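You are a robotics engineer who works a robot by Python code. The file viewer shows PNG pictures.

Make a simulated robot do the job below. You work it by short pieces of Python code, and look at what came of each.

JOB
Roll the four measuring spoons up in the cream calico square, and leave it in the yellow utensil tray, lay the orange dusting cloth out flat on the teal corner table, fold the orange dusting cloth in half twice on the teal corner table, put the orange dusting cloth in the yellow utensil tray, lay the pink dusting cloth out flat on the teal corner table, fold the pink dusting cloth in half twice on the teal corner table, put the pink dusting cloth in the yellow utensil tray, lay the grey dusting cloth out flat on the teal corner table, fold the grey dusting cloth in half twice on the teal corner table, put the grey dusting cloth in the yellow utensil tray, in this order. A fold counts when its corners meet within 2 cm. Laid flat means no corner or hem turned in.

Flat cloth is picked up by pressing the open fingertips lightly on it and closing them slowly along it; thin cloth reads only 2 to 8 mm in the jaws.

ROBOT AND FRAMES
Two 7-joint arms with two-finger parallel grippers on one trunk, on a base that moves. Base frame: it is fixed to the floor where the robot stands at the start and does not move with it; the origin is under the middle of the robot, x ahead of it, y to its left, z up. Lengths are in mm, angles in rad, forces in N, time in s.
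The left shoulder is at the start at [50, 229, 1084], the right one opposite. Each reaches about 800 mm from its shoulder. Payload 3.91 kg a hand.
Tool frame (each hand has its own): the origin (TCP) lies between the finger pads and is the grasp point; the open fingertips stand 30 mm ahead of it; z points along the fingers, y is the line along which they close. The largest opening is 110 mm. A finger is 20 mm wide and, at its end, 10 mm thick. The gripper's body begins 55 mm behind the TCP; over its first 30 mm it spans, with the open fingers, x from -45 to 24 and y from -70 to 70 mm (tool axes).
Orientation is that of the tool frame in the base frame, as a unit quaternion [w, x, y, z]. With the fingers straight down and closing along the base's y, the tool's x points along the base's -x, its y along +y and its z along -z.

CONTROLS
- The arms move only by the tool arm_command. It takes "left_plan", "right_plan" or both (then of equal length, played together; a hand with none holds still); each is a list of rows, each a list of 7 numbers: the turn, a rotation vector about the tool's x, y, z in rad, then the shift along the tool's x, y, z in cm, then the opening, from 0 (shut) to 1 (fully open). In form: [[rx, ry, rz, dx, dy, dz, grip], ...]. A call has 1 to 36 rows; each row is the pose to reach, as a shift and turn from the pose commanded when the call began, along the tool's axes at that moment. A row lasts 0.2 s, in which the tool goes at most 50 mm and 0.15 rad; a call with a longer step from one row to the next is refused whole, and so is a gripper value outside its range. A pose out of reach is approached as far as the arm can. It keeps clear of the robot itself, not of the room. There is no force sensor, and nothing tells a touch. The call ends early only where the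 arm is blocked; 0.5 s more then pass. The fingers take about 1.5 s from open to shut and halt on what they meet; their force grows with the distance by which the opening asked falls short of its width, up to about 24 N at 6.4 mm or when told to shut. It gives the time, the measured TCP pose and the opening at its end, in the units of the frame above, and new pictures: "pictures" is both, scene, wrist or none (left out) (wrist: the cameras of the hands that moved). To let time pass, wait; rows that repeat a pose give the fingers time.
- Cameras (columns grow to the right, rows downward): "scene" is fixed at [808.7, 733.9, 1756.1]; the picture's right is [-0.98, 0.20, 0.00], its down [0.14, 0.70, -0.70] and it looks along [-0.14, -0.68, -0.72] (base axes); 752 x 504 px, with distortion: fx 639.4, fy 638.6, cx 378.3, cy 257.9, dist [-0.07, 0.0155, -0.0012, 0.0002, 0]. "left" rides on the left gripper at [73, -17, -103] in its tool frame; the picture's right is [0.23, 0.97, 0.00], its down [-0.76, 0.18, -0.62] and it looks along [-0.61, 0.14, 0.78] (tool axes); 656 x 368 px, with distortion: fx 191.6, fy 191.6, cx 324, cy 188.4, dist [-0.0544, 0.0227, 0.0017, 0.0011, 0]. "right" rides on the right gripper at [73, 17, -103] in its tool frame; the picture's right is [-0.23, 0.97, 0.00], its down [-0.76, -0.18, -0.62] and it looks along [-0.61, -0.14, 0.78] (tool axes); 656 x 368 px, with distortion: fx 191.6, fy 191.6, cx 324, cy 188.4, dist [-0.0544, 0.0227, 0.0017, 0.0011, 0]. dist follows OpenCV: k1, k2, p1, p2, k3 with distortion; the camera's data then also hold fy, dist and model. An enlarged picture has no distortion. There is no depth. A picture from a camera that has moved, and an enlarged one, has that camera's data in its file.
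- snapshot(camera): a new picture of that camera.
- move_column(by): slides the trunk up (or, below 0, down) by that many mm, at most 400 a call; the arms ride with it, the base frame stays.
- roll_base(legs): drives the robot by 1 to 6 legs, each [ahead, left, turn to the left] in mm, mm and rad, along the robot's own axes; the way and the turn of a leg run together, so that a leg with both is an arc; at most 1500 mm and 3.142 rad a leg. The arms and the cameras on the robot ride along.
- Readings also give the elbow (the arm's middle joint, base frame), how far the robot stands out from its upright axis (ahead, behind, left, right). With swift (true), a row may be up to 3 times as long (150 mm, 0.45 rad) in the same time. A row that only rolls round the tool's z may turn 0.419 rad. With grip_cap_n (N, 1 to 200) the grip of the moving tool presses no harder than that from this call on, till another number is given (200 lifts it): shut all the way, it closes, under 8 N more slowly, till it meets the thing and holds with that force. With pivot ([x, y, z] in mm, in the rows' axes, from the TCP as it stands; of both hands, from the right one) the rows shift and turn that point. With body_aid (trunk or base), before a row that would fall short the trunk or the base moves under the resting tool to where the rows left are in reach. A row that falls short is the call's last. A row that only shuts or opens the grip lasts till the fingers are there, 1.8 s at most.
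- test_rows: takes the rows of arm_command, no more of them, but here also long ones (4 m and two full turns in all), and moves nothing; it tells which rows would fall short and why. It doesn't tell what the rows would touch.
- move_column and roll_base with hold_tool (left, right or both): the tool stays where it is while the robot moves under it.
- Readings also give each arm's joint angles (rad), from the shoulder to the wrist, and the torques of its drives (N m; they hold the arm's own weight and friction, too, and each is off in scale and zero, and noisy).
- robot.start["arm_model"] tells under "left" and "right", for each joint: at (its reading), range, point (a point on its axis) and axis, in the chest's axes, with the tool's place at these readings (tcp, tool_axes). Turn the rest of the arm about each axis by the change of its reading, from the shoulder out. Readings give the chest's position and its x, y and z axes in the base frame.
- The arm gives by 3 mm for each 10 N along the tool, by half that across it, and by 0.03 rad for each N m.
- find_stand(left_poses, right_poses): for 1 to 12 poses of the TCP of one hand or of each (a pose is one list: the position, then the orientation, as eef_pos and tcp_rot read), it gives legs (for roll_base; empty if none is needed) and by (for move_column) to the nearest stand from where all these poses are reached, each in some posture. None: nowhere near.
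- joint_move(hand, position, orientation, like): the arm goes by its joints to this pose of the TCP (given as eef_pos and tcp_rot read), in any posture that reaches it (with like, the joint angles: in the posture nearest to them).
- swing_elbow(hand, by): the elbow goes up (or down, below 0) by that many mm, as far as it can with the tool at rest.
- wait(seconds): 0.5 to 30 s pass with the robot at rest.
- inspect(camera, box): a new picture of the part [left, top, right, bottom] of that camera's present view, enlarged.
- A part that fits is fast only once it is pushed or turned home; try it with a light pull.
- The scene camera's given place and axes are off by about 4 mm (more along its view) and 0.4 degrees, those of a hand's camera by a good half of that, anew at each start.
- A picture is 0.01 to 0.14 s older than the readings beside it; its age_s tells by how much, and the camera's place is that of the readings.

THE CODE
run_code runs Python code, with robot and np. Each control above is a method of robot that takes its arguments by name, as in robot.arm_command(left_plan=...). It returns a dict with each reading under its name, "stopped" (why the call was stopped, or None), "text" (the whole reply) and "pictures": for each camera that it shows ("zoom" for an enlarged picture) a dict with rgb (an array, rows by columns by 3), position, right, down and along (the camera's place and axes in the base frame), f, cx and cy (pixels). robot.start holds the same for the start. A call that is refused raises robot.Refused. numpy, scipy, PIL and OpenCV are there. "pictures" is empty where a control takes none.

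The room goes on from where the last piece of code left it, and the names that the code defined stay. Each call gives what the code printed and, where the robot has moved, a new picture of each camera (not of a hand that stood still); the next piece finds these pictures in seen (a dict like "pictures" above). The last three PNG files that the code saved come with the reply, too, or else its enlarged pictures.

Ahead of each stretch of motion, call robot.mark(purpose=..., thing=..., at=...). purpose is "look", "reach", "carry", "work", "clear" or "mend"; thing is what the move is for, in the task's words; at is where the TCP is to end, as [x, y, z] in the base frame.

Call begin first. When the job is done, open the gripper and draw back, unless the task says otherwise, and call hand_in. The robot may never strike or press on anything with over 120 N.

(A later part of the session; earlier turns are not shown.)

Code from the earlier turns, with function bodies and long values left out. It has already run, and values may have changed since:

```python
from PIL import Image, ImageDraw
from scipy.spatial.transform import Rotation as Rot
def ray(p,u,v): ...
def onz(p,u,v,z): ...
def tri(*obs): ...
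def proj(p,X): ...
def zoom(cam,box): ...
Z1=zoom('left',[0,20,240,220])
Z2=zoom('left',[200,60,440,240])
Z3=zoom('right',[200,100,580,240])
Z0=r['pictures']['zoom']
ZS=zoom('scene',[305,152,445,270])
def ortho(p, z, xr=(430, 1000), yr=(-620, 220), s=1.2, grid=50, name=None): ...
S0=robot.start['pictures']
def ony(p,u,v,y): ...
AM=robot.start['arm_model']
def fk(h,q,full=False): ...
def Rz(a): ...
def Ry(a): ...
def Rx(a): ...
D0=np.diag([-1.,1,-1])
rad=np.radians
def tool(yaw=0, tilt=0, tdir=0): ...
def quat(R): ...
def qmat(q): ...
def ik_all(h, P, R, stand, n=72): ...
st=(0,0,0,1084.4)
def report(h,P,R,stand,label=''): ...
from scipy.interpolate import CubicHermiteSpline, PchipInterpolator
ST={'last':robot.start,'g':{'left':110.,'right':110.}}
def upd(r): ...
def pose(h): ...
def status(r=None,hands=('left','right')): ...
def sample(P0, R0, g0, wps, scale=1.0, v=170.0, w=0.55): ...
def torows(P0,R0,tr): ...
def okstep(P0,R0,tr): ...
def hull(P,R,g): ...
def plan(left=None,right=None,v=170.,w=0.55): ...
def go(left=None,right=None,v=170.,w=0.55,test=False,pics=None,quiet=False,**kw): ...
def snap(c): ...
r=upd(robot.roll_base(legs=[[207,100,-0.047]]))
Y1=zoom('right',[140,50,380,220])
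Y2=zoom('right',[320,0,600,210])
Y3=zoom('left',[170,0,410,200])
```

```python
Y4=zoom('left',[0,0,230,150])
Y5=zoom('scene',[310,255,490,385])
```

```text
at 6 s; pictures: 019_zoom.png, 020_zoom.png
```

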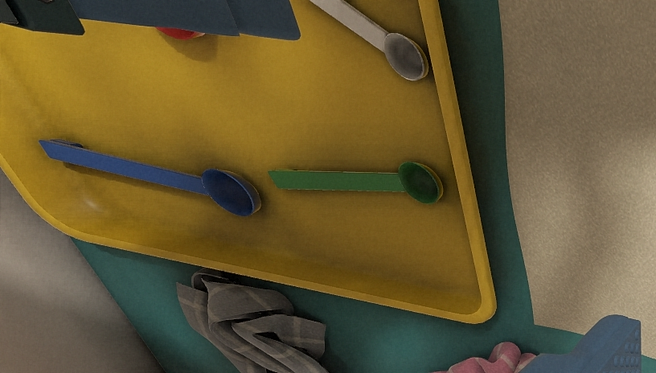

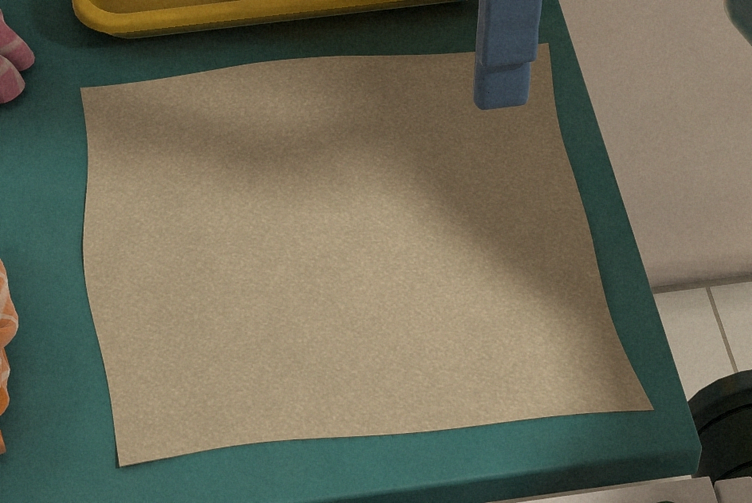

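```python
from scipy.optimize import least_squares
obs=[ # point, view id, camera, picture, u, v
('A','s','scene',Y5,549,43),('B','s','scene',Y5,654,409),('C','s','scene',Y5,119,466),('D','s','scene',Y5,80.5,88),
('A','l0','left',Z2,170,86),('B','l0','left',Z2,396,154),('C','l0','left',Z2,330,311),('D','l0','left',Z2,161,274),
('B','r0','right',Z3,604,118),
('A','r1','right',Y2,136,88),('C','r1','right',Y2,377,311),('D','r1','right',Y2,159,344),
('B','l1','left',Y3,435,43),('C','l1','left',Y3,371,291),('D','l1','left',Y3,176,246),('D','l1','left',Y4,534,325),
('wb','s','scene',ZS,497.5,403),('we','s','scene',ZS,541.5,271),('rb','s','scene',ZS,442.5,225),('re','s','scene',ZS,408,86),
('bb','s','scene',ZS,234,229),('be','s','scene',ZS,212,97),('gb','s','scene',ZS,346,405),('ge','s','scene',ZS,274,270),
('wb','l0','left',Z1,485,208),('we','l0','left',Z1,391,149),('rb','l0','left',Z1,356,181),('re','l0','left',Z1,227,150),('bb','l0','left',Z1,369,260),('be','l0','left',Z1,266,237),('ge','l0','left',Z1,396,255),
('wb','r0','right',Z3,298,225),('we','r0','right',Z3,212,210),('rb','r0','right',Z3,187,246),
('wb','r1','right',Y1,460,154),('we','r1','right',Y1,312,127),('rb','r1','right',Y1,290,202),('re','r1','right',Y1,154,233),('gb','r1','right',Y1,468,246),('ge','r1','right',Y1,360,288),
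('wb','l1','left',Y4,405,57),('bb','l1','left',Y4,230,193),('be','l1','left',Y4,44,150),('gb','l1','left',Y4,420,182),('ge','l1','left',Y4,272,180)]
def adj(p,e,dv=np.zeros(3)):
    M=np.stack([p['right'],p['down'],p['along']],1).astype(float)
    U,_,Vt=np.linalg.svd(M);M=U@Vt
    M2=M@Rot.from_rotvec(e[3:]).as_matrix();q=dict(p)
    q.update(position=np.array(p['position'])+M@e[:3]+dv,right=M2[:,0],down=M2[:,1],along=M2[:,2]);return q
def bundle(obs,flat,verbose=True):
    names=sorted(set(o[0] for o in obs));views=sorted(set(o[1] for o in obs if o[2]!='scene'));cams=['scene','left','right']
    X0=[tri(*[(o[3],o[4],o[5]) for o in obs if o[0]==n])[0] for n in names]
    x0=np.concatenate([np.zeros(18),np.zeros(3*len(views)),[762],np.ravel(X0)])
    def un(x):
        return {c:x[6*i:6*i+6]*[1,1,1,1e-3,1e-3,1e-3] for i,c in enumerate(cams)},{v:x[18+3*i:21+3*i] for i,v in enumerate(views)},x[18+3*len(views)],dict(zip(names,x[19+3*len(views):].reshape(-1,3)))
    def f(x):
        E,V,zt,X=un(x);res=[]
        for n,v,c,p,u,vv in obs: res+=list((proj(adj(p,E[c],V.get(v,np.zeros(3))),X[n])[0]-[u,vv])/1.2)
        res+=list(E['scene']/[3,3,6,.005,.005,.005])
        for c in('left','right'): res+=list(E[c]/[1.8,1.8,2.5,.003,.003,.003])
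        for v in views: res+=list(V[v]/2.0)
        for n in flat: res.append((X[n][2]-zt)/0.5)
        return np.array(res)
    s=least_squares(f,x0);E,V,zt,X=un(s.x)
    if verbose:
        print('rms',np.sqrt(np.mean(s.fun**2)),'zt',zt)
        for c in cams: print(c,E[c][:3].round(1),np.degrees(E[c][3:]).round(2))
        for v in views: print(v,V[v].round(1))
        for n in names: print(n,X[n].round(1))
    return E,V,zt,X
E,V,zt,XP=bundle(obs,'ABCD')
for a in 'rbgw':
    d=XP[a+'b']-XP[a+'e'];print(a,np.linalg.norm(d).round(1),np.degrees(np.arctan2(d[1],d[0])).round(1))
```

```text
rms 0.5403263552313784 zt 768.6488709169543
scene [ 0.2 -1.  -0.8] [ 0.18 -0.04  0.16]
left [0.7 1.1 2.6] [ 0.03  0.31 -0.04]
right [-1.2 -0.8 -1.5] [ 0.05 -0.3  -0.06]
l0 [1.7 1.2 0. ]
l1 [ 0.1  0.1 -0.5]
r0 [-0.1  0.1 -0.1]
r1 [-1.6 -1.1  0.2]
A [ 481.6 -159.3  768.6]
B [498.4  87.3 768.5]
C [757.8  68.  769. ]
D [ 741.  -179.7  768.6]
bb [ 667.8 -382.2  782.8]
be [ 661.6 -498.8  783. ]
gb [ 633.7 -237.1  781.4]
ge [ 651.9 -346.1  781.5]
rb [ 556.6 -359.6  785.2]
re [ 550.3 -480.5  786.9]
wb [ 557.8 -221.6  782.1]
we [ 512.  -315.9  781.4]
r 121.1 87.0
b 116.7 87.0
g 110.5 99.5
w 104.9 64.1
at 6 s; pictures: none, as the robot has not moved
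```

```python
def cal(p,c): return adj(p,E[c])
def czoom(c,box): return cal(zoom(c,box),c)
def csnap(c): return cal(snap(c),c)
def grip_pt(a,d=48):
    b,e=XP[a+'b'],XP[a+'e'];u=(e-b)/np.linalg.norm(e-b);return b+u*d,np.degrees(np.arctan2(-u[1],-u[0]))-180
gp,yw=grip_pt('r');print(gp,yw)
Lw=[([500,200,990],tool(60),60)]
Rw=[([gp[0],gp[1],868],tool(yw),44)]
go(left=Lw,right=Rw,test=True)
robot.mark(purpose='reach',thing='red measuring spoon',at=[float(gp[0]),float(gp[1]),868])
go(left=Lw,right=Rw)
H1=czoom('right',[200,50,480,210])
```

```text
[ 554.10376893 -407.516869    785.91812912] -92.97435056094945
left rows 16 min tip z 960 body z 1045 max x 640 y 2..274
right rows 16 min tip z 838 body z 923 max x 632 y -456..-141
every row is in reach
t 9.9 stopped: None
  left [499.6, 200.1, 990.4] z [ 0. -0. -1.] x [-0.5  -0.87  0.  ] w 60.0 elb [ 453.  494. 1225.] q [ 2.2   0.72 -1.87  2.27 -1.12  1.39 -0.62]
  right [553.8, -408.5, 868.3] z [-0.  0. -1.] x [0.05 1.   0.  ] w 43.9 elb [ 308. -407. 1231.] q [-0.46  2.17 -0.12  1.75 -1.03  0.93 -1.46]
at 10 s; pictures: scene, right, left, 023_zoom.png
```

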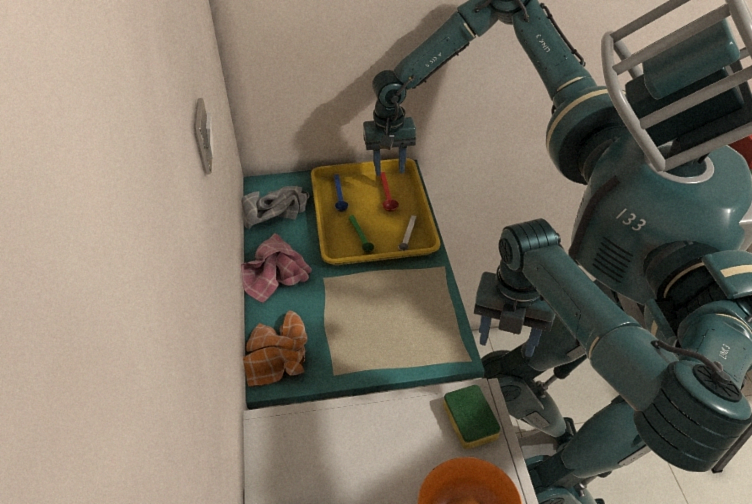

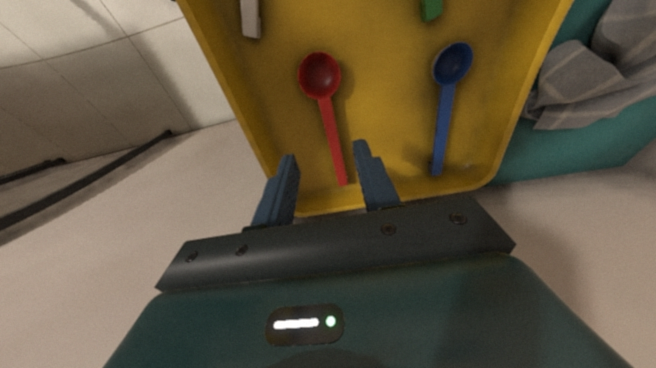

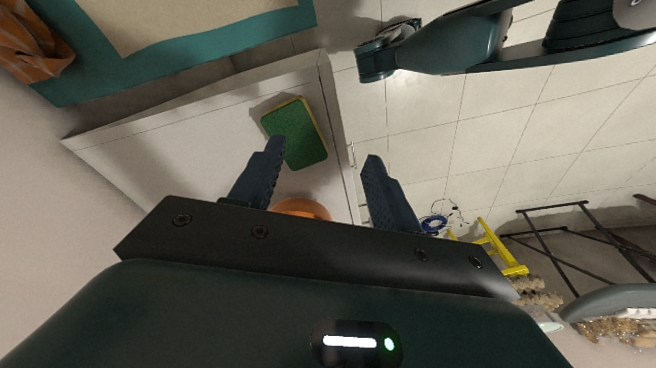

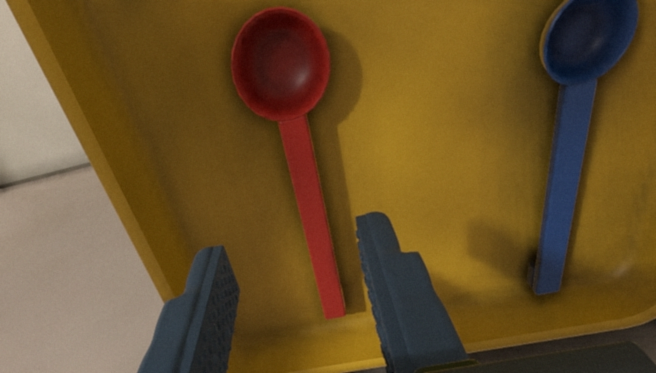

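```python
print(onz(H1,280,63,786),onz(H1,336,317,786),onz(H1,232,63,786),onz(H1,329,63,786),onz(H1,279,121,786),onz(H1,306,116,786))
print('blue',onz(H1,589,34,783),onz(H1,546,293,783))
def drawtips(p,h,name=None,I=None,sc=1):
    P,R=pose(h);g=ST['last'][h+'_width']
    if I is None: I=Image.fromarray(p['rgb']).resize((p['rgb'].shape[1]*sc,p['rgb'].shape[0]*sc),Image.BICUBIC)
    d=ImageDraw.Draw(I)
    for s in(-1,1):
        c=np.array([[10,s*g/2,30],[10,s*(g/2+10),30],[-10,s*(g/2+10),30],[-10,s*g/2,30],[10,s*g/2,30],[10,s*g/2,0]])
        d.line([tuple(a) for a in (proj(p,P+c@R.T)+.5)*sc],fill=(0,255,255))
    if name: I.save(name)
    return I
drawtips(H1,'right','a.png',sc=2)
H2=czoom('scene',[350,110,440,215]);drawtips(H2,'right','b.png')
H3=czoom('left',[200,100,460,250]);drawtips(H3,'left','c.png',sc=2)
```

```text
[ 561.47528524 -355.62067586  786.        ] [ 555.38397146 -477.91800832  786.        ] [ 544.2630092  -350.60811034  786.        ] [ 579.01722036 -360.72924481  786.        ] [ 555.12427321 -374.71545191  786.        ] [ 566.02941166 -375.94941583  786.        ]
blue [ 672.02405011 -378.72054573  783.        ] [ 664.88150288 -494.99429647  783.        ]
at 10 s; pictures: a.png, b.png, c.png
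```

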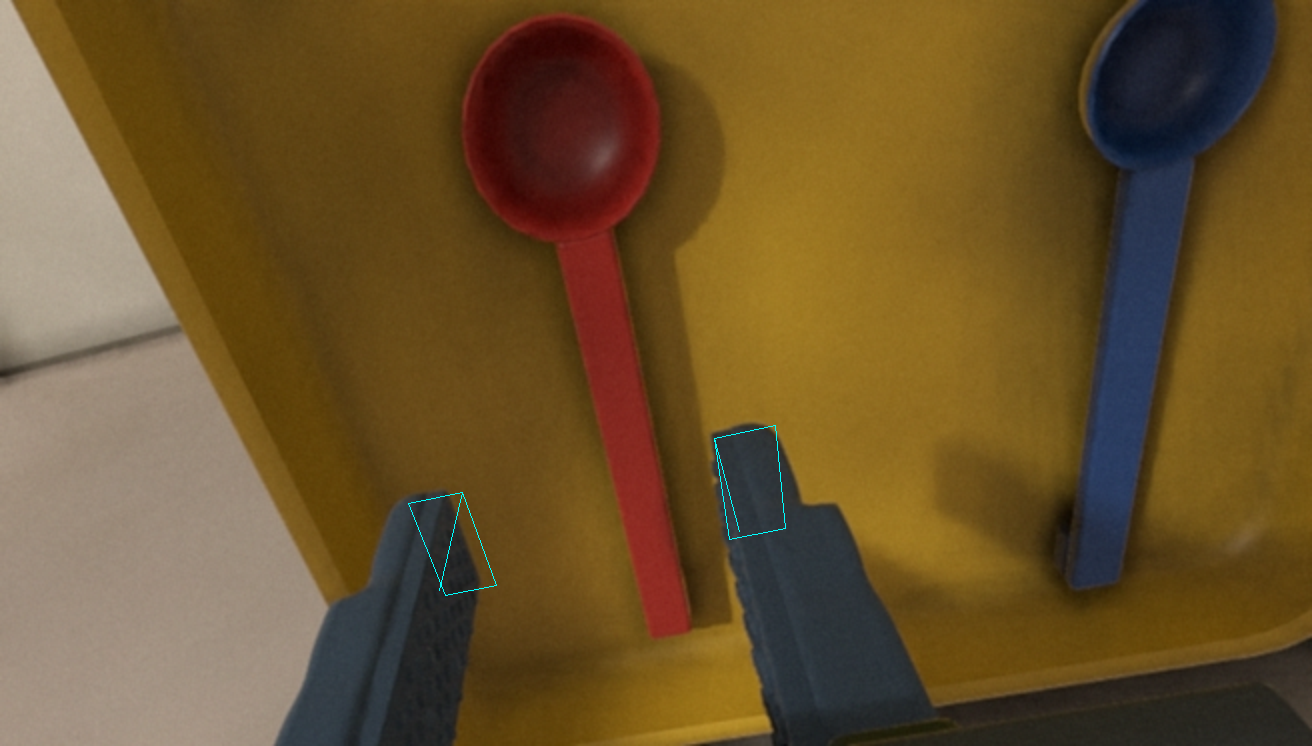

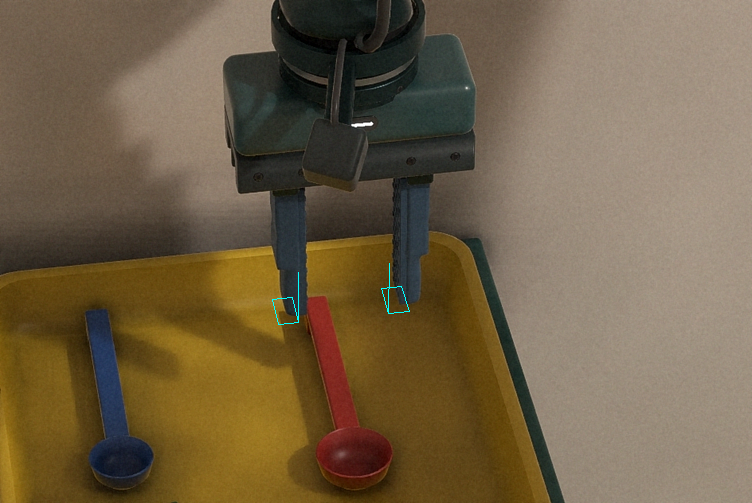

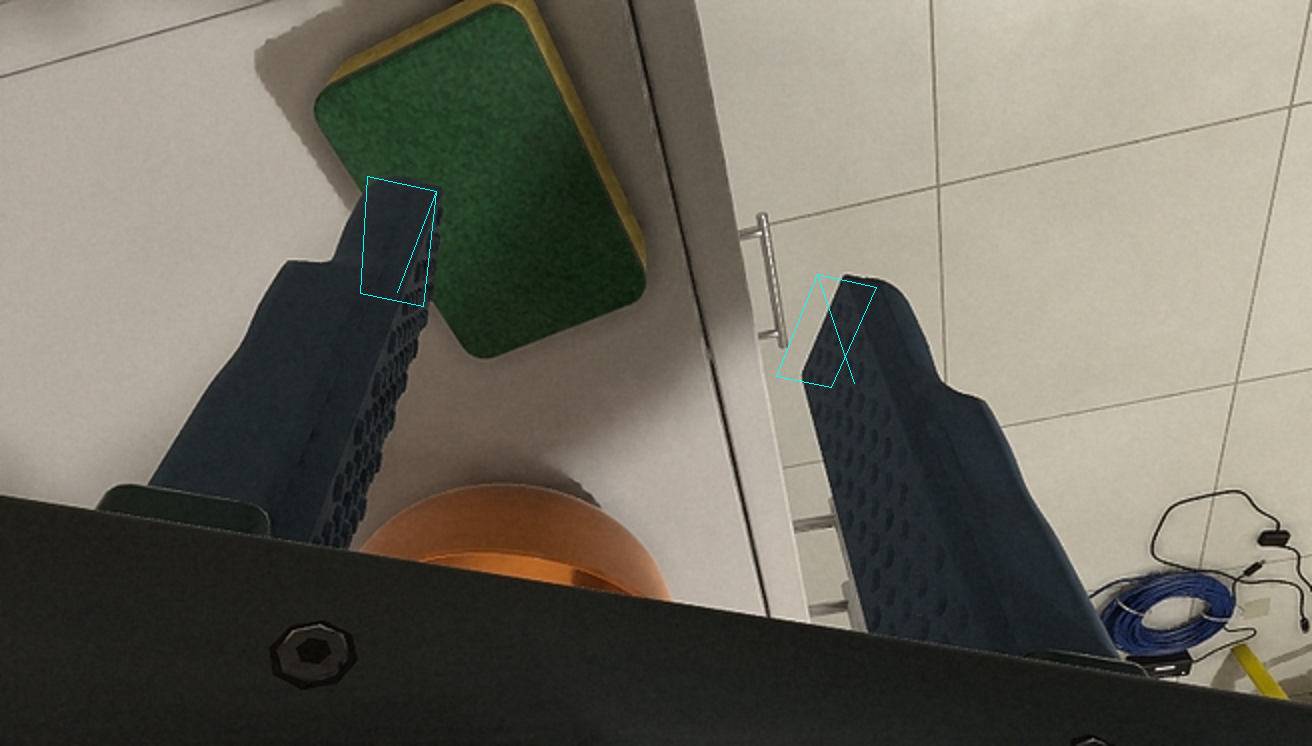

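```python
robot.mark(purpose='reach',thing='red measuring spoon',at=[559,-403,808])
go(right=[([559,-403,830],tool(-93),34,3),([559,-403,808],None,30,3)],quiet=True)
def grip(left=None,right=None,cap=None,n=1):
    a={}
    for h,g in(('left',left),('right',right)):
        if g is not None: a[h+'_plan']=[[0,0,0,0,0,0,g/110]]*n;ST['g'][h]=g
    if cap: a['grip_cap_n']=cap
    r=upd(robot.arm_command(**a));print('widths',r['left_width'],r['right_width'],r['stopped']);return r
grip(right=0,cap=14)
status(hands=('right',))
H1=czoom('right',[200,50,480,210])
H2=czoom('scene',[350,130,440,235])
```

```text
widths 60.0 11.3 None
t 13.2 stopped: None
  right [558.5, -402.3, 807.9] z [ 0. -0. -1.] x [ 0.05  1.   -0.  ] w 11.3 elb [ 342. -406. 1207.] q [-0.7   2.17 -0.04  1.72 -1.07  0.77 -1.41]
at 13 s; pictures: scene, right, 029_zoom.png, 030_zoom.png
```

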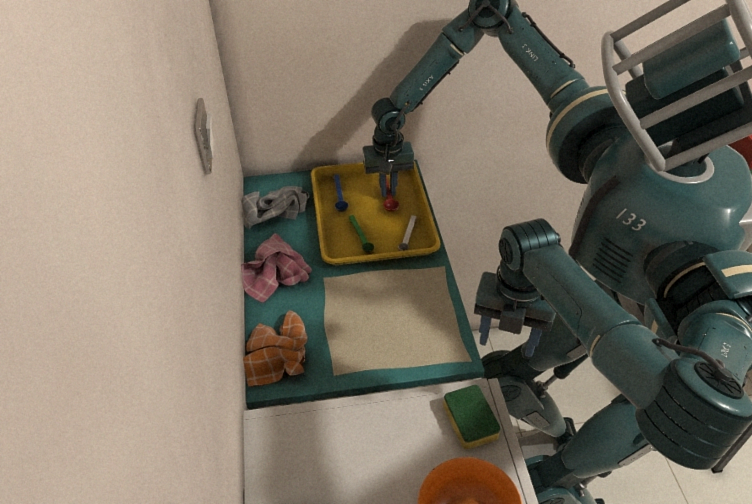

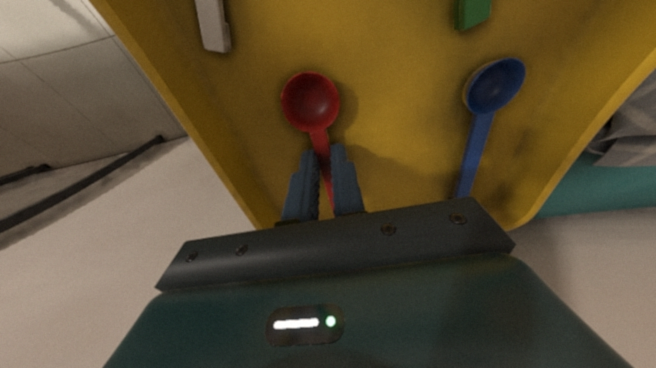

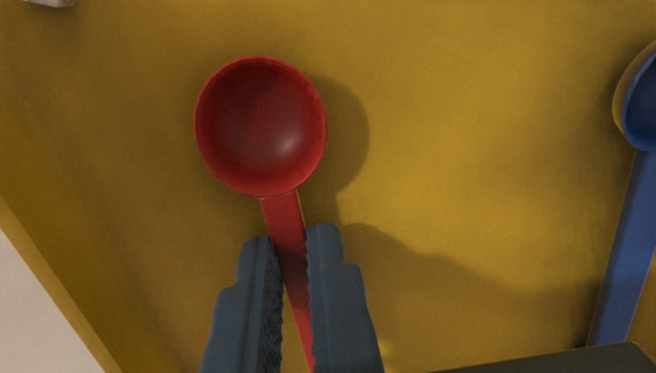

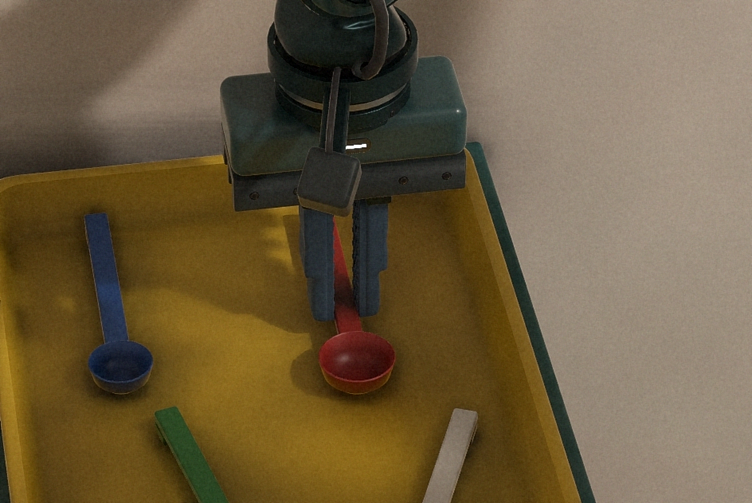

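```python
robot.mark(purpose='carry',thing='red measuring spoon',at=[576,-37,809])
go(right=[([559,-395,850],None,0,3),([566,-250,875],None,0,4),([576,-60,855],tool(-94),0,5),([576,-37,822],None,0,3)])
H1=czoom('right',[200,50,480,210])
H2=czoom('scene',[330,230,480,380]);drawtips(H2,'right','b.png')
H1=czoom('right',[200,50,480,210])
Image.fromarray(H1['rgb']).save('a.png')
```

```text
SHORT ['right'] time: 16.0
left_eef_pos: [499.5, 200.2, 990.4]
left_tcp_rot: [0.0, -0.499, 0.866, -0.001]
left_width: 60.0
left_joint angles: [2.218, 0.721, -1.878, 2.267, -1.112, 1.384, -0.627]
left_joint torques: [12.38, -1.37, 7.86, -3.35, 0.04, 0.08, -0.02]
left_elbow: [452.0, 493.0, 1227.1]
right_eef_pos: [575.5, -64.3, 857.1]
right_tcp_rot: [0.001, 0.73, 0.683, 0.001]
right_width: 11.3
right_joint angles: [-1.157, 2.564, 0.958, 2.009, -1.393, 1.096, -0.265]
right_joint torques: [16.7, 0.17, 7.09, -0.8, -0.03, -0.14, 0.0]
right_elbow: [468.9, -311.9, 1181.0]
right hand out of reach, approached as far as the arm can: row 12 (row 12: joint 1, 2 at its end (1 is at the shoulder); short by 5.0 mm and 0.0 rad)
right joints allow a turn about the tool's z of: [3.142, -2.618]
trunk travel left (down, up): [-304.0, 199.0]
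robot x, y, heading: [182.4, 83.0, -0.039]
stands out: [450.0, 300.0, 490.0, 450.0]
chest position: [184.7, 85.4, 1083.3]
chest axes: [[0.9991, -0.0417, 0.0001], [0.0417, 0.9991, -0.0001], [0.0, 0.0001, 1.0]]
t 16.0 stopped: short
  right [575.5, -64.3, 857.1] z [ 0. -0. -1.] x [0.07 1.   0.  ] w 11.3 elb [ 469. -312. 1181.] q [-1.16  2.56  0.96  2.01 -1.39  1.1  -0.26]
at 16 s; pictures: scene, right, b.png, a.png
```

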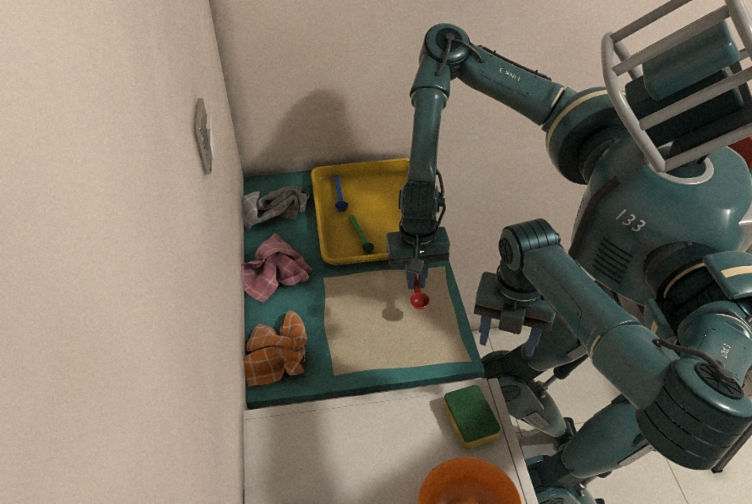

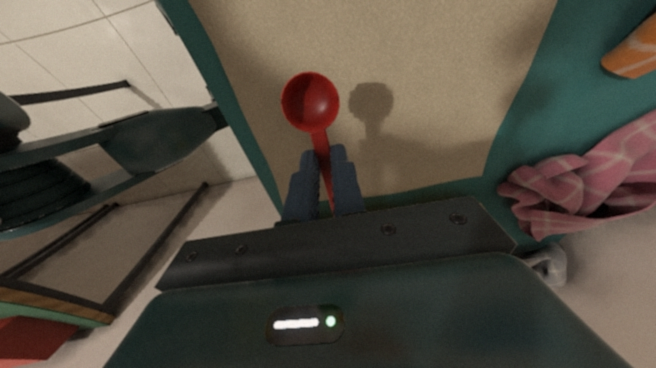

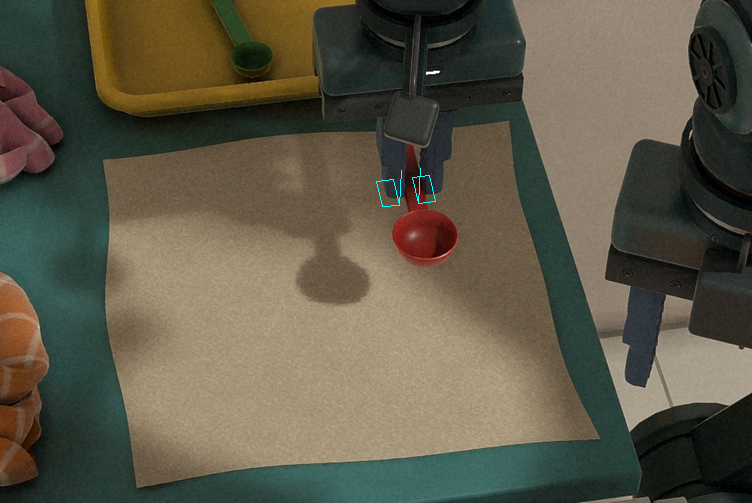

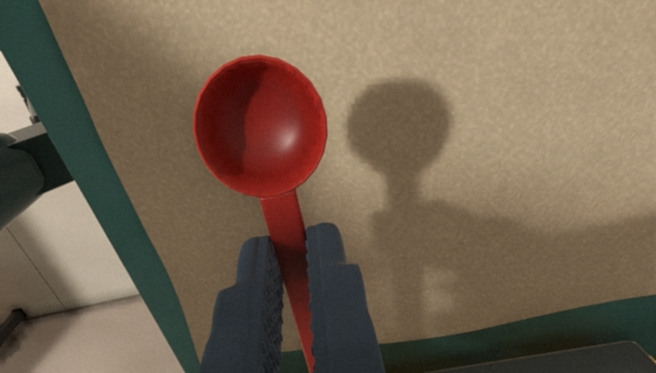

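```python
def stand():
    r=ST['last'];c=r['chest position'];a=r['chest axes'][0];return (c[0],c[1],np.arctan2(a[1],a[0]),c[2])
def fkb(h,q):
    bx,by,bh,bz=stand();B=Rz(bh);P,T,pts,_=fk(h,q,True);o=np.array([bx,by,bz]);return B@P+o,B@T,pts@B.T+o
def wall_y(x): return -524-0.047*x+8
q0=np.array(ST['last']['right_joint angles'])
tgt=[576,-45,870]
for sw,q,el,m,br in ik_all('right',tgt,tool(-94),stand(),34):
    if br==1 and q[1]<1.57:
        tr=[fkb('right',q0+(q-q0)*t) for t in np.linspace(0,1,31)]
        Ps=np.array([t[0] for t in tr]);El=np.array([t[2][3] for t in tr])
        print(round(sw,1),q.round(2),'elb',el.round(),'m %.2f'%m.min(),'tcp min',Ps.min(0).round(),'max',Ps.max(0).round(),'elb y min %.0f'%El[:,1].min(),'tilt %.0f'%max(np.degrees(np.arccos(-t[1][2,2])) for t in tr))
```

```text
code16:12: RuntimeWarning: invalid value encountered in arccos
  print(round(sw,1),q.round(2),'elb',el.round(),'m %.2f'%m.min(),'tcp min',Ps.min(0).round(),'max',Ps.max(0).round(),'elb y min %.0f'%El[:,1].min(),'tilt %.0f'%max(np.degrees(np.arccos(-t[1][2,2])) for t in tr))
1.1 [ 1.07  0.56 -1.06  1.99 -1.89  1.93 -0.28] elb [ 462. -305.  960.] m 0.08 tcp min [ 512. -377.  813.] max [602. -45. 920.] elb y min -456 tilt nan
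1.2 [ 1.16  0.59 -1.17  1.99 -1.83  1.85 -0.25] elb [ 466. -314.  983.] m 0.16 tcp min [ 515. -374.  817.] max [602. -45. 921.] elb y min -456 tilt nan
1.3 [ 1.25  0.62 -1.28  1.99 -1.77  1.77 -0.23] elb [ 469. -321. 1006.] m 0.24 tcp min [ 519. -372.  821.] max [602. -45. 922.] elb y min -456 tilt nan
1.4 [ 1.35  0.64 -1.39  1.99 -1.72  1.68 -0.22] elb [ 472. -326. 1030.] m 0.33 tcp min [ 522. -370.  824.] max [602. -45. 923.] elb y min -456 tilt nan
1.5 [ 1.45  0.65 -1.51  1.99 -1.66  1.6  -0.21] elb [ 475. -328. 1054.] m 0.41 tcp min [ 526. -367.  827.] max [602. -45. 924.] elb y min -456 tilt nan
1.6 [ 1.56  0.65 -1.63  1.99 -1.61  1.51 -0.2 ] elb [ 476. -328. 1078.] m 0.49 tcp min [ 529. -365.  830.] max [603. -45. 924.] elb y min -456 tilt nan
1.7 [ 1.66  0.64 -1.75  1.99 -1.56  1.43 -0.2 ] elb [ 477. -326. 1103.] m 0.52 tcp min [ 532. -362.  833.] max [603. -45. 925.] elb y min -456 tilt nan
1.8 [ 1.76  0.62 -1.86  1.99 -1.5   1.34 -0.2 ] elb [ 478. -321. 1127.] m 0.52 tcp min [ 535. -360.  836.] max [603. -44. 925.] elb y min -456 tilt nan
1.9 [ 1.85  0.59 -1.97  1.99 -1.45  1.26 -0.21] elb [ 477. -314. 1150.] m 0.52 tcp min [ 538. -356.  838.] max [603. -39. 925.] elb y min -456 tilt nan
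2.0 [ 1.94  0.56 -2.08  1.99 -1.39  1.17 -0.23] elb [ 476. -305. 1173.] m 0.49 tcp min [ 541. -352.  841.] max [603. -31. 924.] elb y min -456 tilt nan
2.1 [ 2.02  0.51 -2.18  1.99 -1.33  1.09 -0.25] elb [ 474. -294. 1194.] m 0.39 tcp min [ 544. -349.  843.] max [603. -20. 923.] elb y min -456 tilt nan
2.2 [ 2.1   0.46 -2.27  1.99 -1.27  1.01 -0.27] elb [ 472. -281. 1215.] m 0.30 tcp min [ 547. -344.  845.] max [603.  -7. 921.] elb y min -456 tilt nan
2.3 [ 2.16  0.41 -2.35  1.99 -1.19  0.93 -0.31] elb [ 469. -266. 1234.] m 0.21 tcp min [ 550. -338.  848.] max [603.   8. 920.] elb y min -456 tilt nan
2.4 [ 2.22  0.35 -2.43  1.99 -1.11  0.85 -0.35] elb [ 465. -249. 1251.] m 0.13 tcp min [ 545. -333.  850.] max [602.  23. 918.] elb y min -456 tilt nan
2.5 [ 2.28  0.28 -2.51  1.99 -1.02  0.78 -0.41] elb [ 461. -230. 1267.] m 0.06 tcp min [ 536. -328.  853.] max [602.  40. 917.] elb y min -456 tilt nan
at 16 s; pictures: none, as the robot has not moved
```

```python
cs=cal(S0['scene'],'scene');cl=cal(S0['left'],'left');cr=cal(S0['right'],'right')
print(onz(cs,475,329,0),onz(cs,535,320,0),onz(cl,214,5,0),onz(cl,218,68,0),onz(cr,252,5,0),onz(cr,296,148,0))
cZ0=cal(Z0,'scene')
print([onz(cZ0,*uv,767).round() for uv in((589,411),(162,472),(158,67),(473,37))], onz(cal(Y1,'right'),5,121,767).round())
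P0=pose('right')[0]
for tgt in ([575,-120,880],[575,-160,885],[570,-200,885],[570,-240,885]):
    o=[t for t in ik_all('right',tgt,tool(-94),stand(),34) if t[4]==1 and t[1][1]<1.57 and abs(t[0]-1.8)<0.01][0]
    q=o[1];tr=[fkb('right',q0+(q-q0)*t) for t in np.linspace(0,1,31)];Ps=np.array([t[0] for t in tr])
    d=np.array(tgt)-P0;s=np.clip((Ps-P0)@d/(d@d),0,1);off=np.linalg.norm(Ps-P0-np.outer(s,d),axis=1)
    ends=np.array([t[0]+t[1]@[x,0,38] for t in tr for x in(-75,66)])
    print(tgt,q.round(2),'off %.0f'%off.max(),Ps.min(0).round(),Ps.max(0).round(),'spoon min',ends.min(0).round(),'tilt',max(np.degrees(np.arccos(min(1,-t[1][2,2]))) for t in tr).round())
```

```text
[ 207.58149485 -540.765782      0.        ] [ -11.88333113 -535.08452642    0.        ] [ 3.35929767e+02 -5.39897583e+02 -2.27373675e-13] [ 591.29682085 -548.97616867    0.        ] [ 112.42621189 -527.08720374    0.        ] [ 786.46610441 -553.97246279    0.        ]
[array([482., 110., 767.]), array([920.,  92., 767.]), array([ 888., -556.,  767.]), array([ 444., -533.,  767.])] [ 452. -535.  767.]
[575, -120, 880] [ 1.83  0.85 -1.93  2.05 -1.49  1.35 -0.38] off 254 [ 525. -368.  848.] [602. -64. 934.] spoon min [ 471. -419.  789.] tilt 21.0
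[575, -160, 885] [ 1.89  0.96 -1.98  2.05 -1.48  1.36 -0.5 ] off 225 [ 519. -377.  854.] [602. -64. 940.] spoon min [ 467. -430.  796.] tilt 19.0
[570, -200, 885] [ 1.95  1.07 -2.06  2.06 -1.48  1.36 -0.61] off 199 [ 511. -389.  855.] [602. -64. 946.] spoon min [ 460. -444.  799.] tilt 16.0
[570, -240, 885] [ 2.03  1.16 -2.14  2.02 -1.47  1.36 -0.74] off 180 [ 505. -405.  855.] [604. -64. 953.] spoon min [ 455. -461.  800.] tilt 17.0
at 16 s; pictures: none, as the robot has not moved
```

```python
for tgt in ([570,-210,930],[570,-210,960]):
  for sw in (1.8,2.1):
    o=[t for t in ik_all('right',tgt,tool(-94),stand(),34) if t[4]==1 and t[1][1]<1.57 and abs(t[0]-sw)<0.01][0]
    q=o[1];tr=[fkb('right',q0+(q-q0)*t) for t in np.linspace(0,1,31)];Ps=np.array([t[0] for t in tr])
    d=np.array(tgt)-P0;s=np.clip((Ps-P0)@d/(d@d),0,1);off=np.linalg.norm(Ps-P0-np.outer(s,d),axis=1)
    ends=np.array([t[0]+t[1]@[x,0,38] for t in tr for x in(-75,66)])
    print(tgt,sw,q.round(2),'m %.2f off %.0f'%(o[3].min(),off.max()),Ps.min(0).round(),Ps.max(0).round(),'spoon min over tray',ends[ends[:,1]<-195].min(0).round(),ends[:,2].min().round())
print('rim',tri((cal(ZS,'scene'),645,415),(cal(Y1,'right'),478,32)), tri((cal(ZS,'scene'),160,462),(cal(Y1,'right'),530,333),(cal(Y4,'left'),489,320)))
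```

```text
[570, -210, 930] 1.8 [ 2.13  1.08 -2.11  2.04 -1.36  1.43 -0.67] m 0.46 off 185 [ 512. -387.  857.] [603. -64. 959.] spoon min over tray [ 462. -442.  827.] 819.0
[570, -210, 930] 2.1 [ 2.46  0.91 -2.56  2.04 -1.19  1.18 -0.74] m 0.01 off 170 [ 520. -375.  857.] [602. -64. 947.] spoon min over tray [ 471. -426.  805.] 805.0
[570, -210, 960] 1.8 [ 2.22  1.07 -2.12  2.03 -1.29  1.47 -0.68] m 0.45 off 183 [ 514. -386.  857.] [603. -64. 966.] spoon min over tray [ 464. -439.  843.] 819.0
[570, -210, 960] 2.1 [ 2.54  0.89 -2.56  2.03 -1.12  1.23 -0.78] m 0.01 off 170 [ 522. -373.  857.] [602. -64. 960.] spoon min over tray [ 473. -424.  821.] 819.0
rim (array([ 490.08625624, -188.98627198,  792.21326332]), [0.1, 0.1]) (array([ 732.71184832, -202.57118345,  796.7527678 ]), [1.3, 1.7, 2.5])
at 16 s; pictures: none, as the robot has not moved
```

```python
tgt=[570,-205,940]
o=[t for t in ik_all('right',tgt,tool(-94),stand(),34) if t[4]==1 and t[1][1]<1.57 and abs(t[0]-1.7)<0.01][0]
robot.mark(purpose='mend',thing='red measuring spoon (shoulder at its joint limit)',at=tgt)
r=upd(robot.joint_move(hand='right',position=tgt,orientation=quat(tool(-94)),like=[float(a) for a in o[1]]))
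status();print(r['text'][-400:])
if not r['stopped']:
    wp=[([576,-60,860],tool(-94),0,6),([576,-37,822],None,0,3)]
    go(right=wp,test=True)
```

```text
t 22.3 stopped: None
  left [499.7, 199.9, 990.0] z [ 0. -0. -1.] x [-0.5  -0.87  0.  ] w 60.0 elb [ 451.  493. 1230.] q [ 2.22  0.72 -1.89  2.27 -1.11  1.37 -0.63]
  right [569.7, -204.9, 940.2] z [-0.  0. -1.] x [ 0.07  1.   -0.  ] w 11.3 elb [ 361. -421. 1131.] q [ 1.9   1.11 -1.81  2.04 -1.41  1.56 -0.63]
[1.904, 1.114, -1.812, 2.044, -1.414, 1.559, -0.632]
right_joint torques: [14.08, -2.43, 8.52, -1.05, 0.08, 0.09, 0.1]
right_elbow: [361.0, -421.0, 1130.9]
trunk travel left (down, up): [-304.0, 199.0]
robot x, y, heading: [182.4, 83.0, -0.039]
stands out: [450.0, 300.0, 490.0, 560.0]
chest position: [184.9, 85.0, 1085.0]
chest axes: [[0.9991, -0.0417, 0.0], [0.0417, 0.9991, 0.0], [0.0, 0.0, 1.0]]
right rows 9 min tip z 792 body z 877 max x 648 y -240..58
every row is in reach
at 22 s; pictures: scene, right
```

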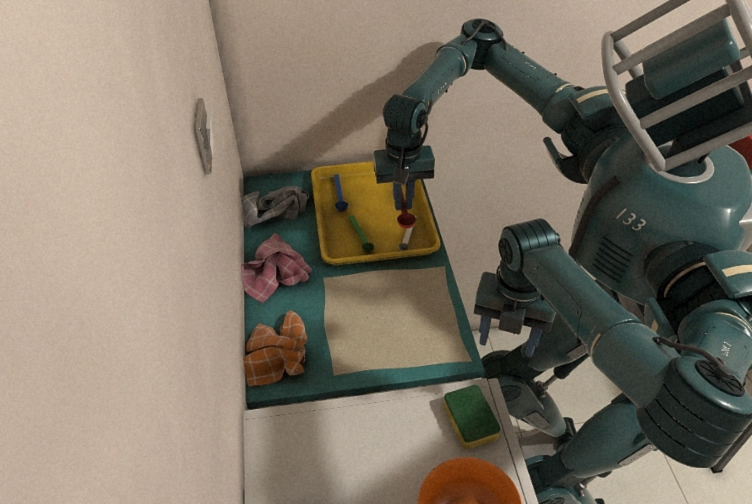

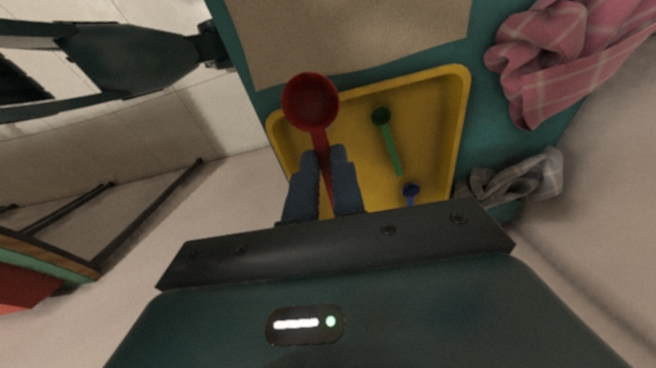

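```python
robot.mark(purpose='carry',thing='red measuring spoon',at=[576,-37,809])
go(right=[([576,-60,860],tool(-94),0,6),([576,-38,825],None,0,2),([576,-37,811],None,0,2)])
H2=czoom('scene',[365,270,455,340]);drawtips(H2,'right','b.png')
H1=csnap('right')
ortho(H1,768,xr=(450,800),yr=(-200,100),s=2,name='a.png')
```

```text
t 24.6 stopped: None
  right [575.8, -37.2, 810.6] z [ 0. -0. -1.] x [ 0.06  1.   -0.  ] w 11.3 elb [ 489. -309. 1096.] q [ 1.64  0.57 -1.93  1.95 -1.65  1.25 -0.17]
at 25 s; pictures: scene, right, b.png, a.png
```

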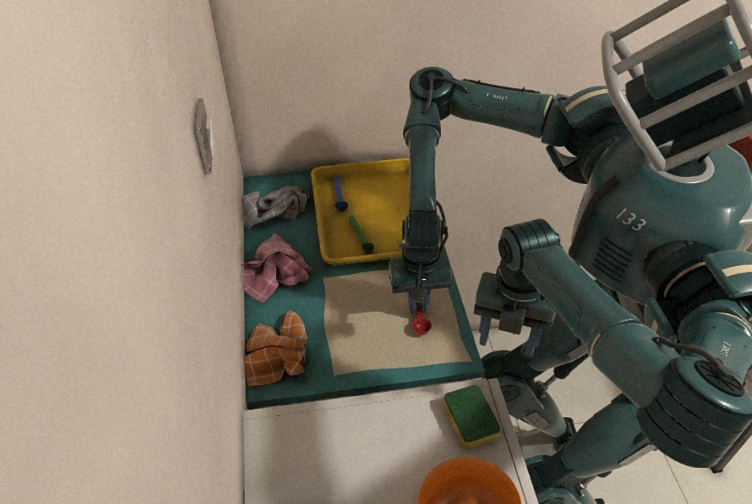

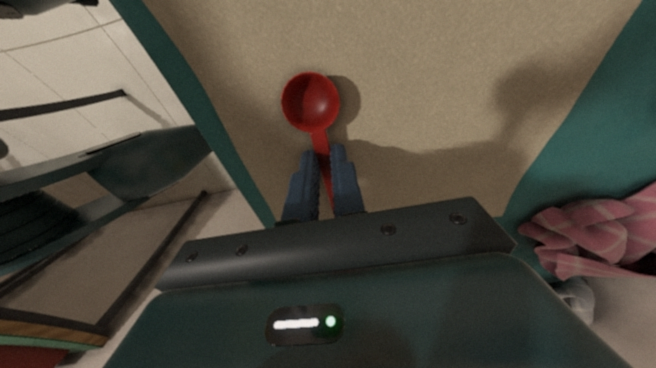

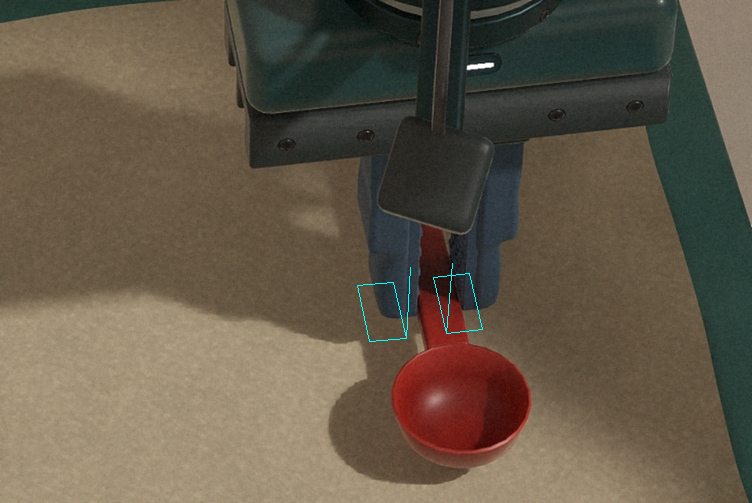

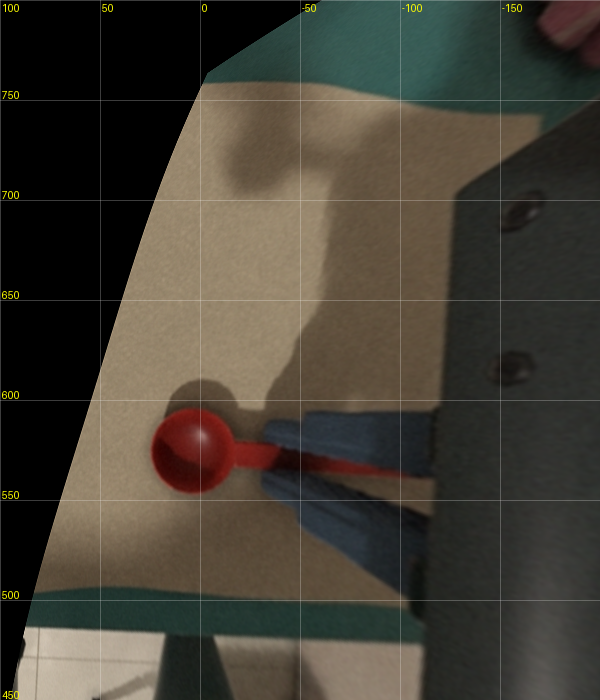

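```python
go(right=[([576,-37,806],None,0,2)],quiet=True)
print(ST['last']['right_eef_pos'],ST['last']['right_joint torques'])
robot.mark(purpose='clear',thing='red measuring spoon',at=[576,-45,850])
grip(right=24)
HR=czoom('right',[200,50,480,210])
robot.mark(purpose='reach',thing='blue measuring spoon',at=[669,-425,845])
wp=[([576,-45,850],None,30,3),([625,-250,880],None,36,5),([669,-424,845],tool(-93),36,5)]
go(right=wp)
H1=czoom('right',[200,50,480,210])
H2=czoom('scene',[365,280,455,350])
```

```text
[576.4, -37.5, 805.8] [16.92, -0.37, 8.01, 0.1, -0.03, -0.1, 0.02]
widths 60.0 24.4 None
t 29.7 stopped: None
  right [668.5, -424.4, 844.0] z [ 0.    0.01 -1.  ] x [0.05 1.   0.01] w 36.3 elb [ 374. -418. 1094.] q [ 1.68  1.09 -1.91  1.2  -1.43  1.36 -1.47]
at 30 s; pictures: scene, right, 046_zoom.png, 048_zoom.png, 049_zoom.png
```

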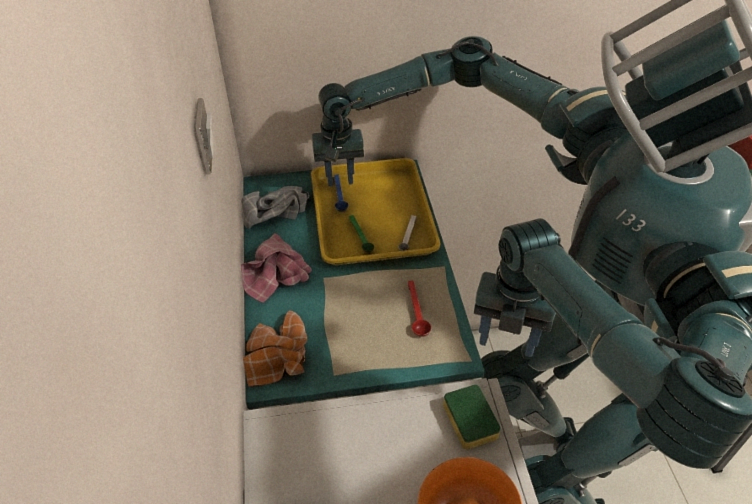

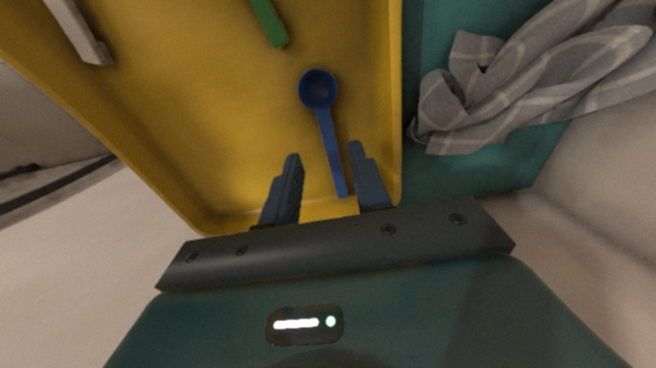

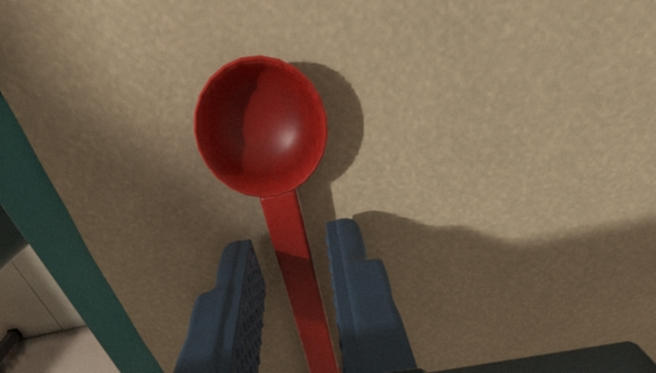

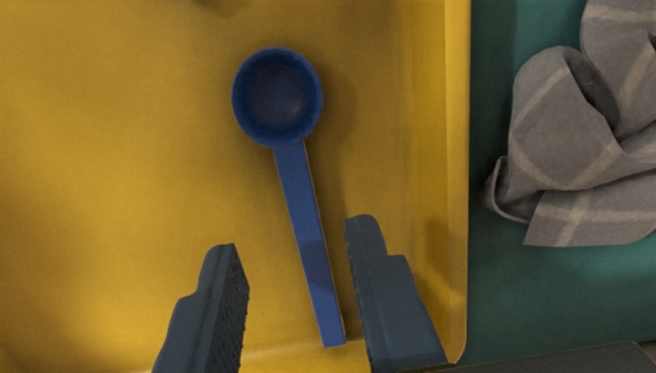

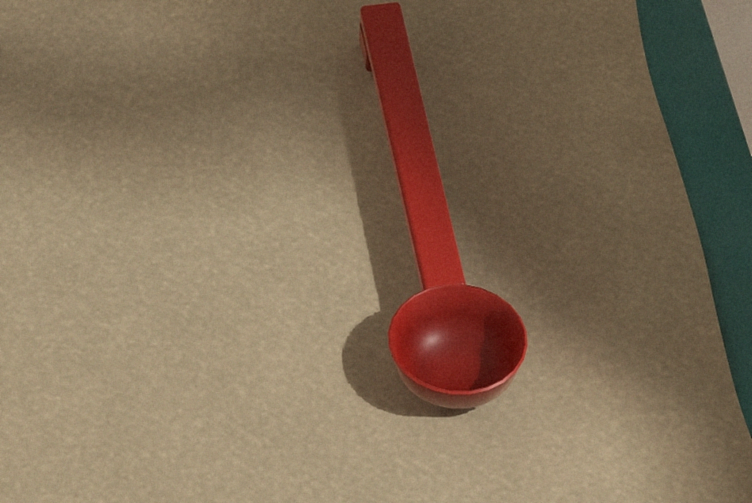

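```python
status()
for z in (780,783,786):
    print(z,'blue',onz(H1,277.5,97,z).round(1),onz(H1,335,345,z).round(1),'w',np.linalg.norm(onz(H1,274,148,z)-onz(H1,303,141,z)).round(1),'dia',np.linalg.norm(onz(H1,232,97,z)-onz(H1,323,97,z)).round(1),'len',np.linalg.norm(onz(H1,277.5,97,z)-onz(H1,335,345,z)).round(1))
for z in (780,783,786):
    print(z,'red',onz(HR,261,126,z).round(1),onz(HR,320,370,z).round(1),'dia',np.linalg.norm(onz(HR,194,126,z)-onz(HR,328,126,z)).round(1))
for z in (782,785,788):
    print(z,'scene red',onz(H2,458,338,z).round(1),onz(H2,380,4,z).round(1),np.linalg.norm(onz(H2,388,338,z)-onz(H2,528,338,z)).round(1))
H3=czoom('right',[30,0,330,110])
```

```text
t 29.7 stopped: None
  left [499.9, 200.4, 989.7] z [ 0. -0. -1.] x [-0.5  -0.87  0.  ] w 60.0 elb [ 451.  493. 1229.] q [ 2.22  0.72 -1.89  2.27 -1.11  1.38 -0.63]
  right [668.5, -424.4, 844.0] z [ 0.    0.01 -1.  ] x [0.05 1.   0.01] w 36.3 elb [ 374. -418. 1094.] q [ 1.68  1.09 -1.91  1.2  -1.43  1.36 -1.47]
780 blue [ 673.8 -379.   780. ] [ 667.4 -497.   780. ] w 11.1 dia 31.9 len 118.2
783 blue [ 674.  -378.5  783. ] [ 667.8 -494.4  783. ] w 10.9 dia 31.3 len 116.1
786 blue [ 674.3 -378.   786. ] [ 668.1 -491.8  786. ] w 10.7 dia 30.8 len 114.0
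780 red [578.8   9.  780. ] [570.5 -88.5 780. ] dia 37.6
783 red [579.2   9.6 783. ] [571.1 -85.6 783. ] dia 36.8
786 red [579.6  10.3 786. ] [571.7 -82.7 786. ] dia 35.9
782 scene red [5.747e+02 6.000e-01 7.820e+02] [ 566.5 -121.9  782. ] 37.7
785 scene red [575.4   2.8 785. ] [ 567.3 -119.3  785. ] 37.6
788 scene red [576.1   5.1 788. ] [ 568.  -116.7  788. ] 37.5
at 30 s; pictures: 051_zoom.png
```

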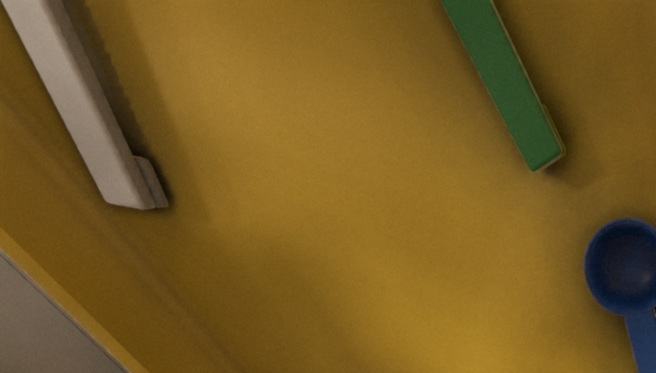

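```python
robot.mark(purpose='reach',thing='blue measuring spoon',at=[671,-425,805])
go(right=[([671.3,-425.5,822],tool(-93),30,2),([671.3,-425.5,805],None,28,3)],quiet=True)
grip(right=0)
Hg=czoom('right',[200,50,480,210])
robot.mark(purpose='carry',thing='blue measuring spoon',at=[581,-37,814])
if 9<ST['last']['right_width']<13:
    go(right=[([668,-418,848],None,0,3),([625,-240,875],tool(-90),0,5),([583,-52,850],tool(-87),0,5),([581.5,-37.5,828],None,0,3)])
H1=czoom('right',[200,50,480,210])
H2=czoom('scene',[365,270,455,340])
```

```text
widths 60.0 11.3 None
t 36.1 stopped: None
  right [581.2, -37.3, 827.4] z [ 0.  0. -1.] x [-0.05  1.   -0.  ] w 11.3 elb [ 488. -310. 1103.] q [ 1.67  0.58 -1.9   1.94 -1.6   1.28 -0.31]
at 36 s; pictures: scene, right, 054_zoom.png, 056_zoom.png, 057_zoom.png
```

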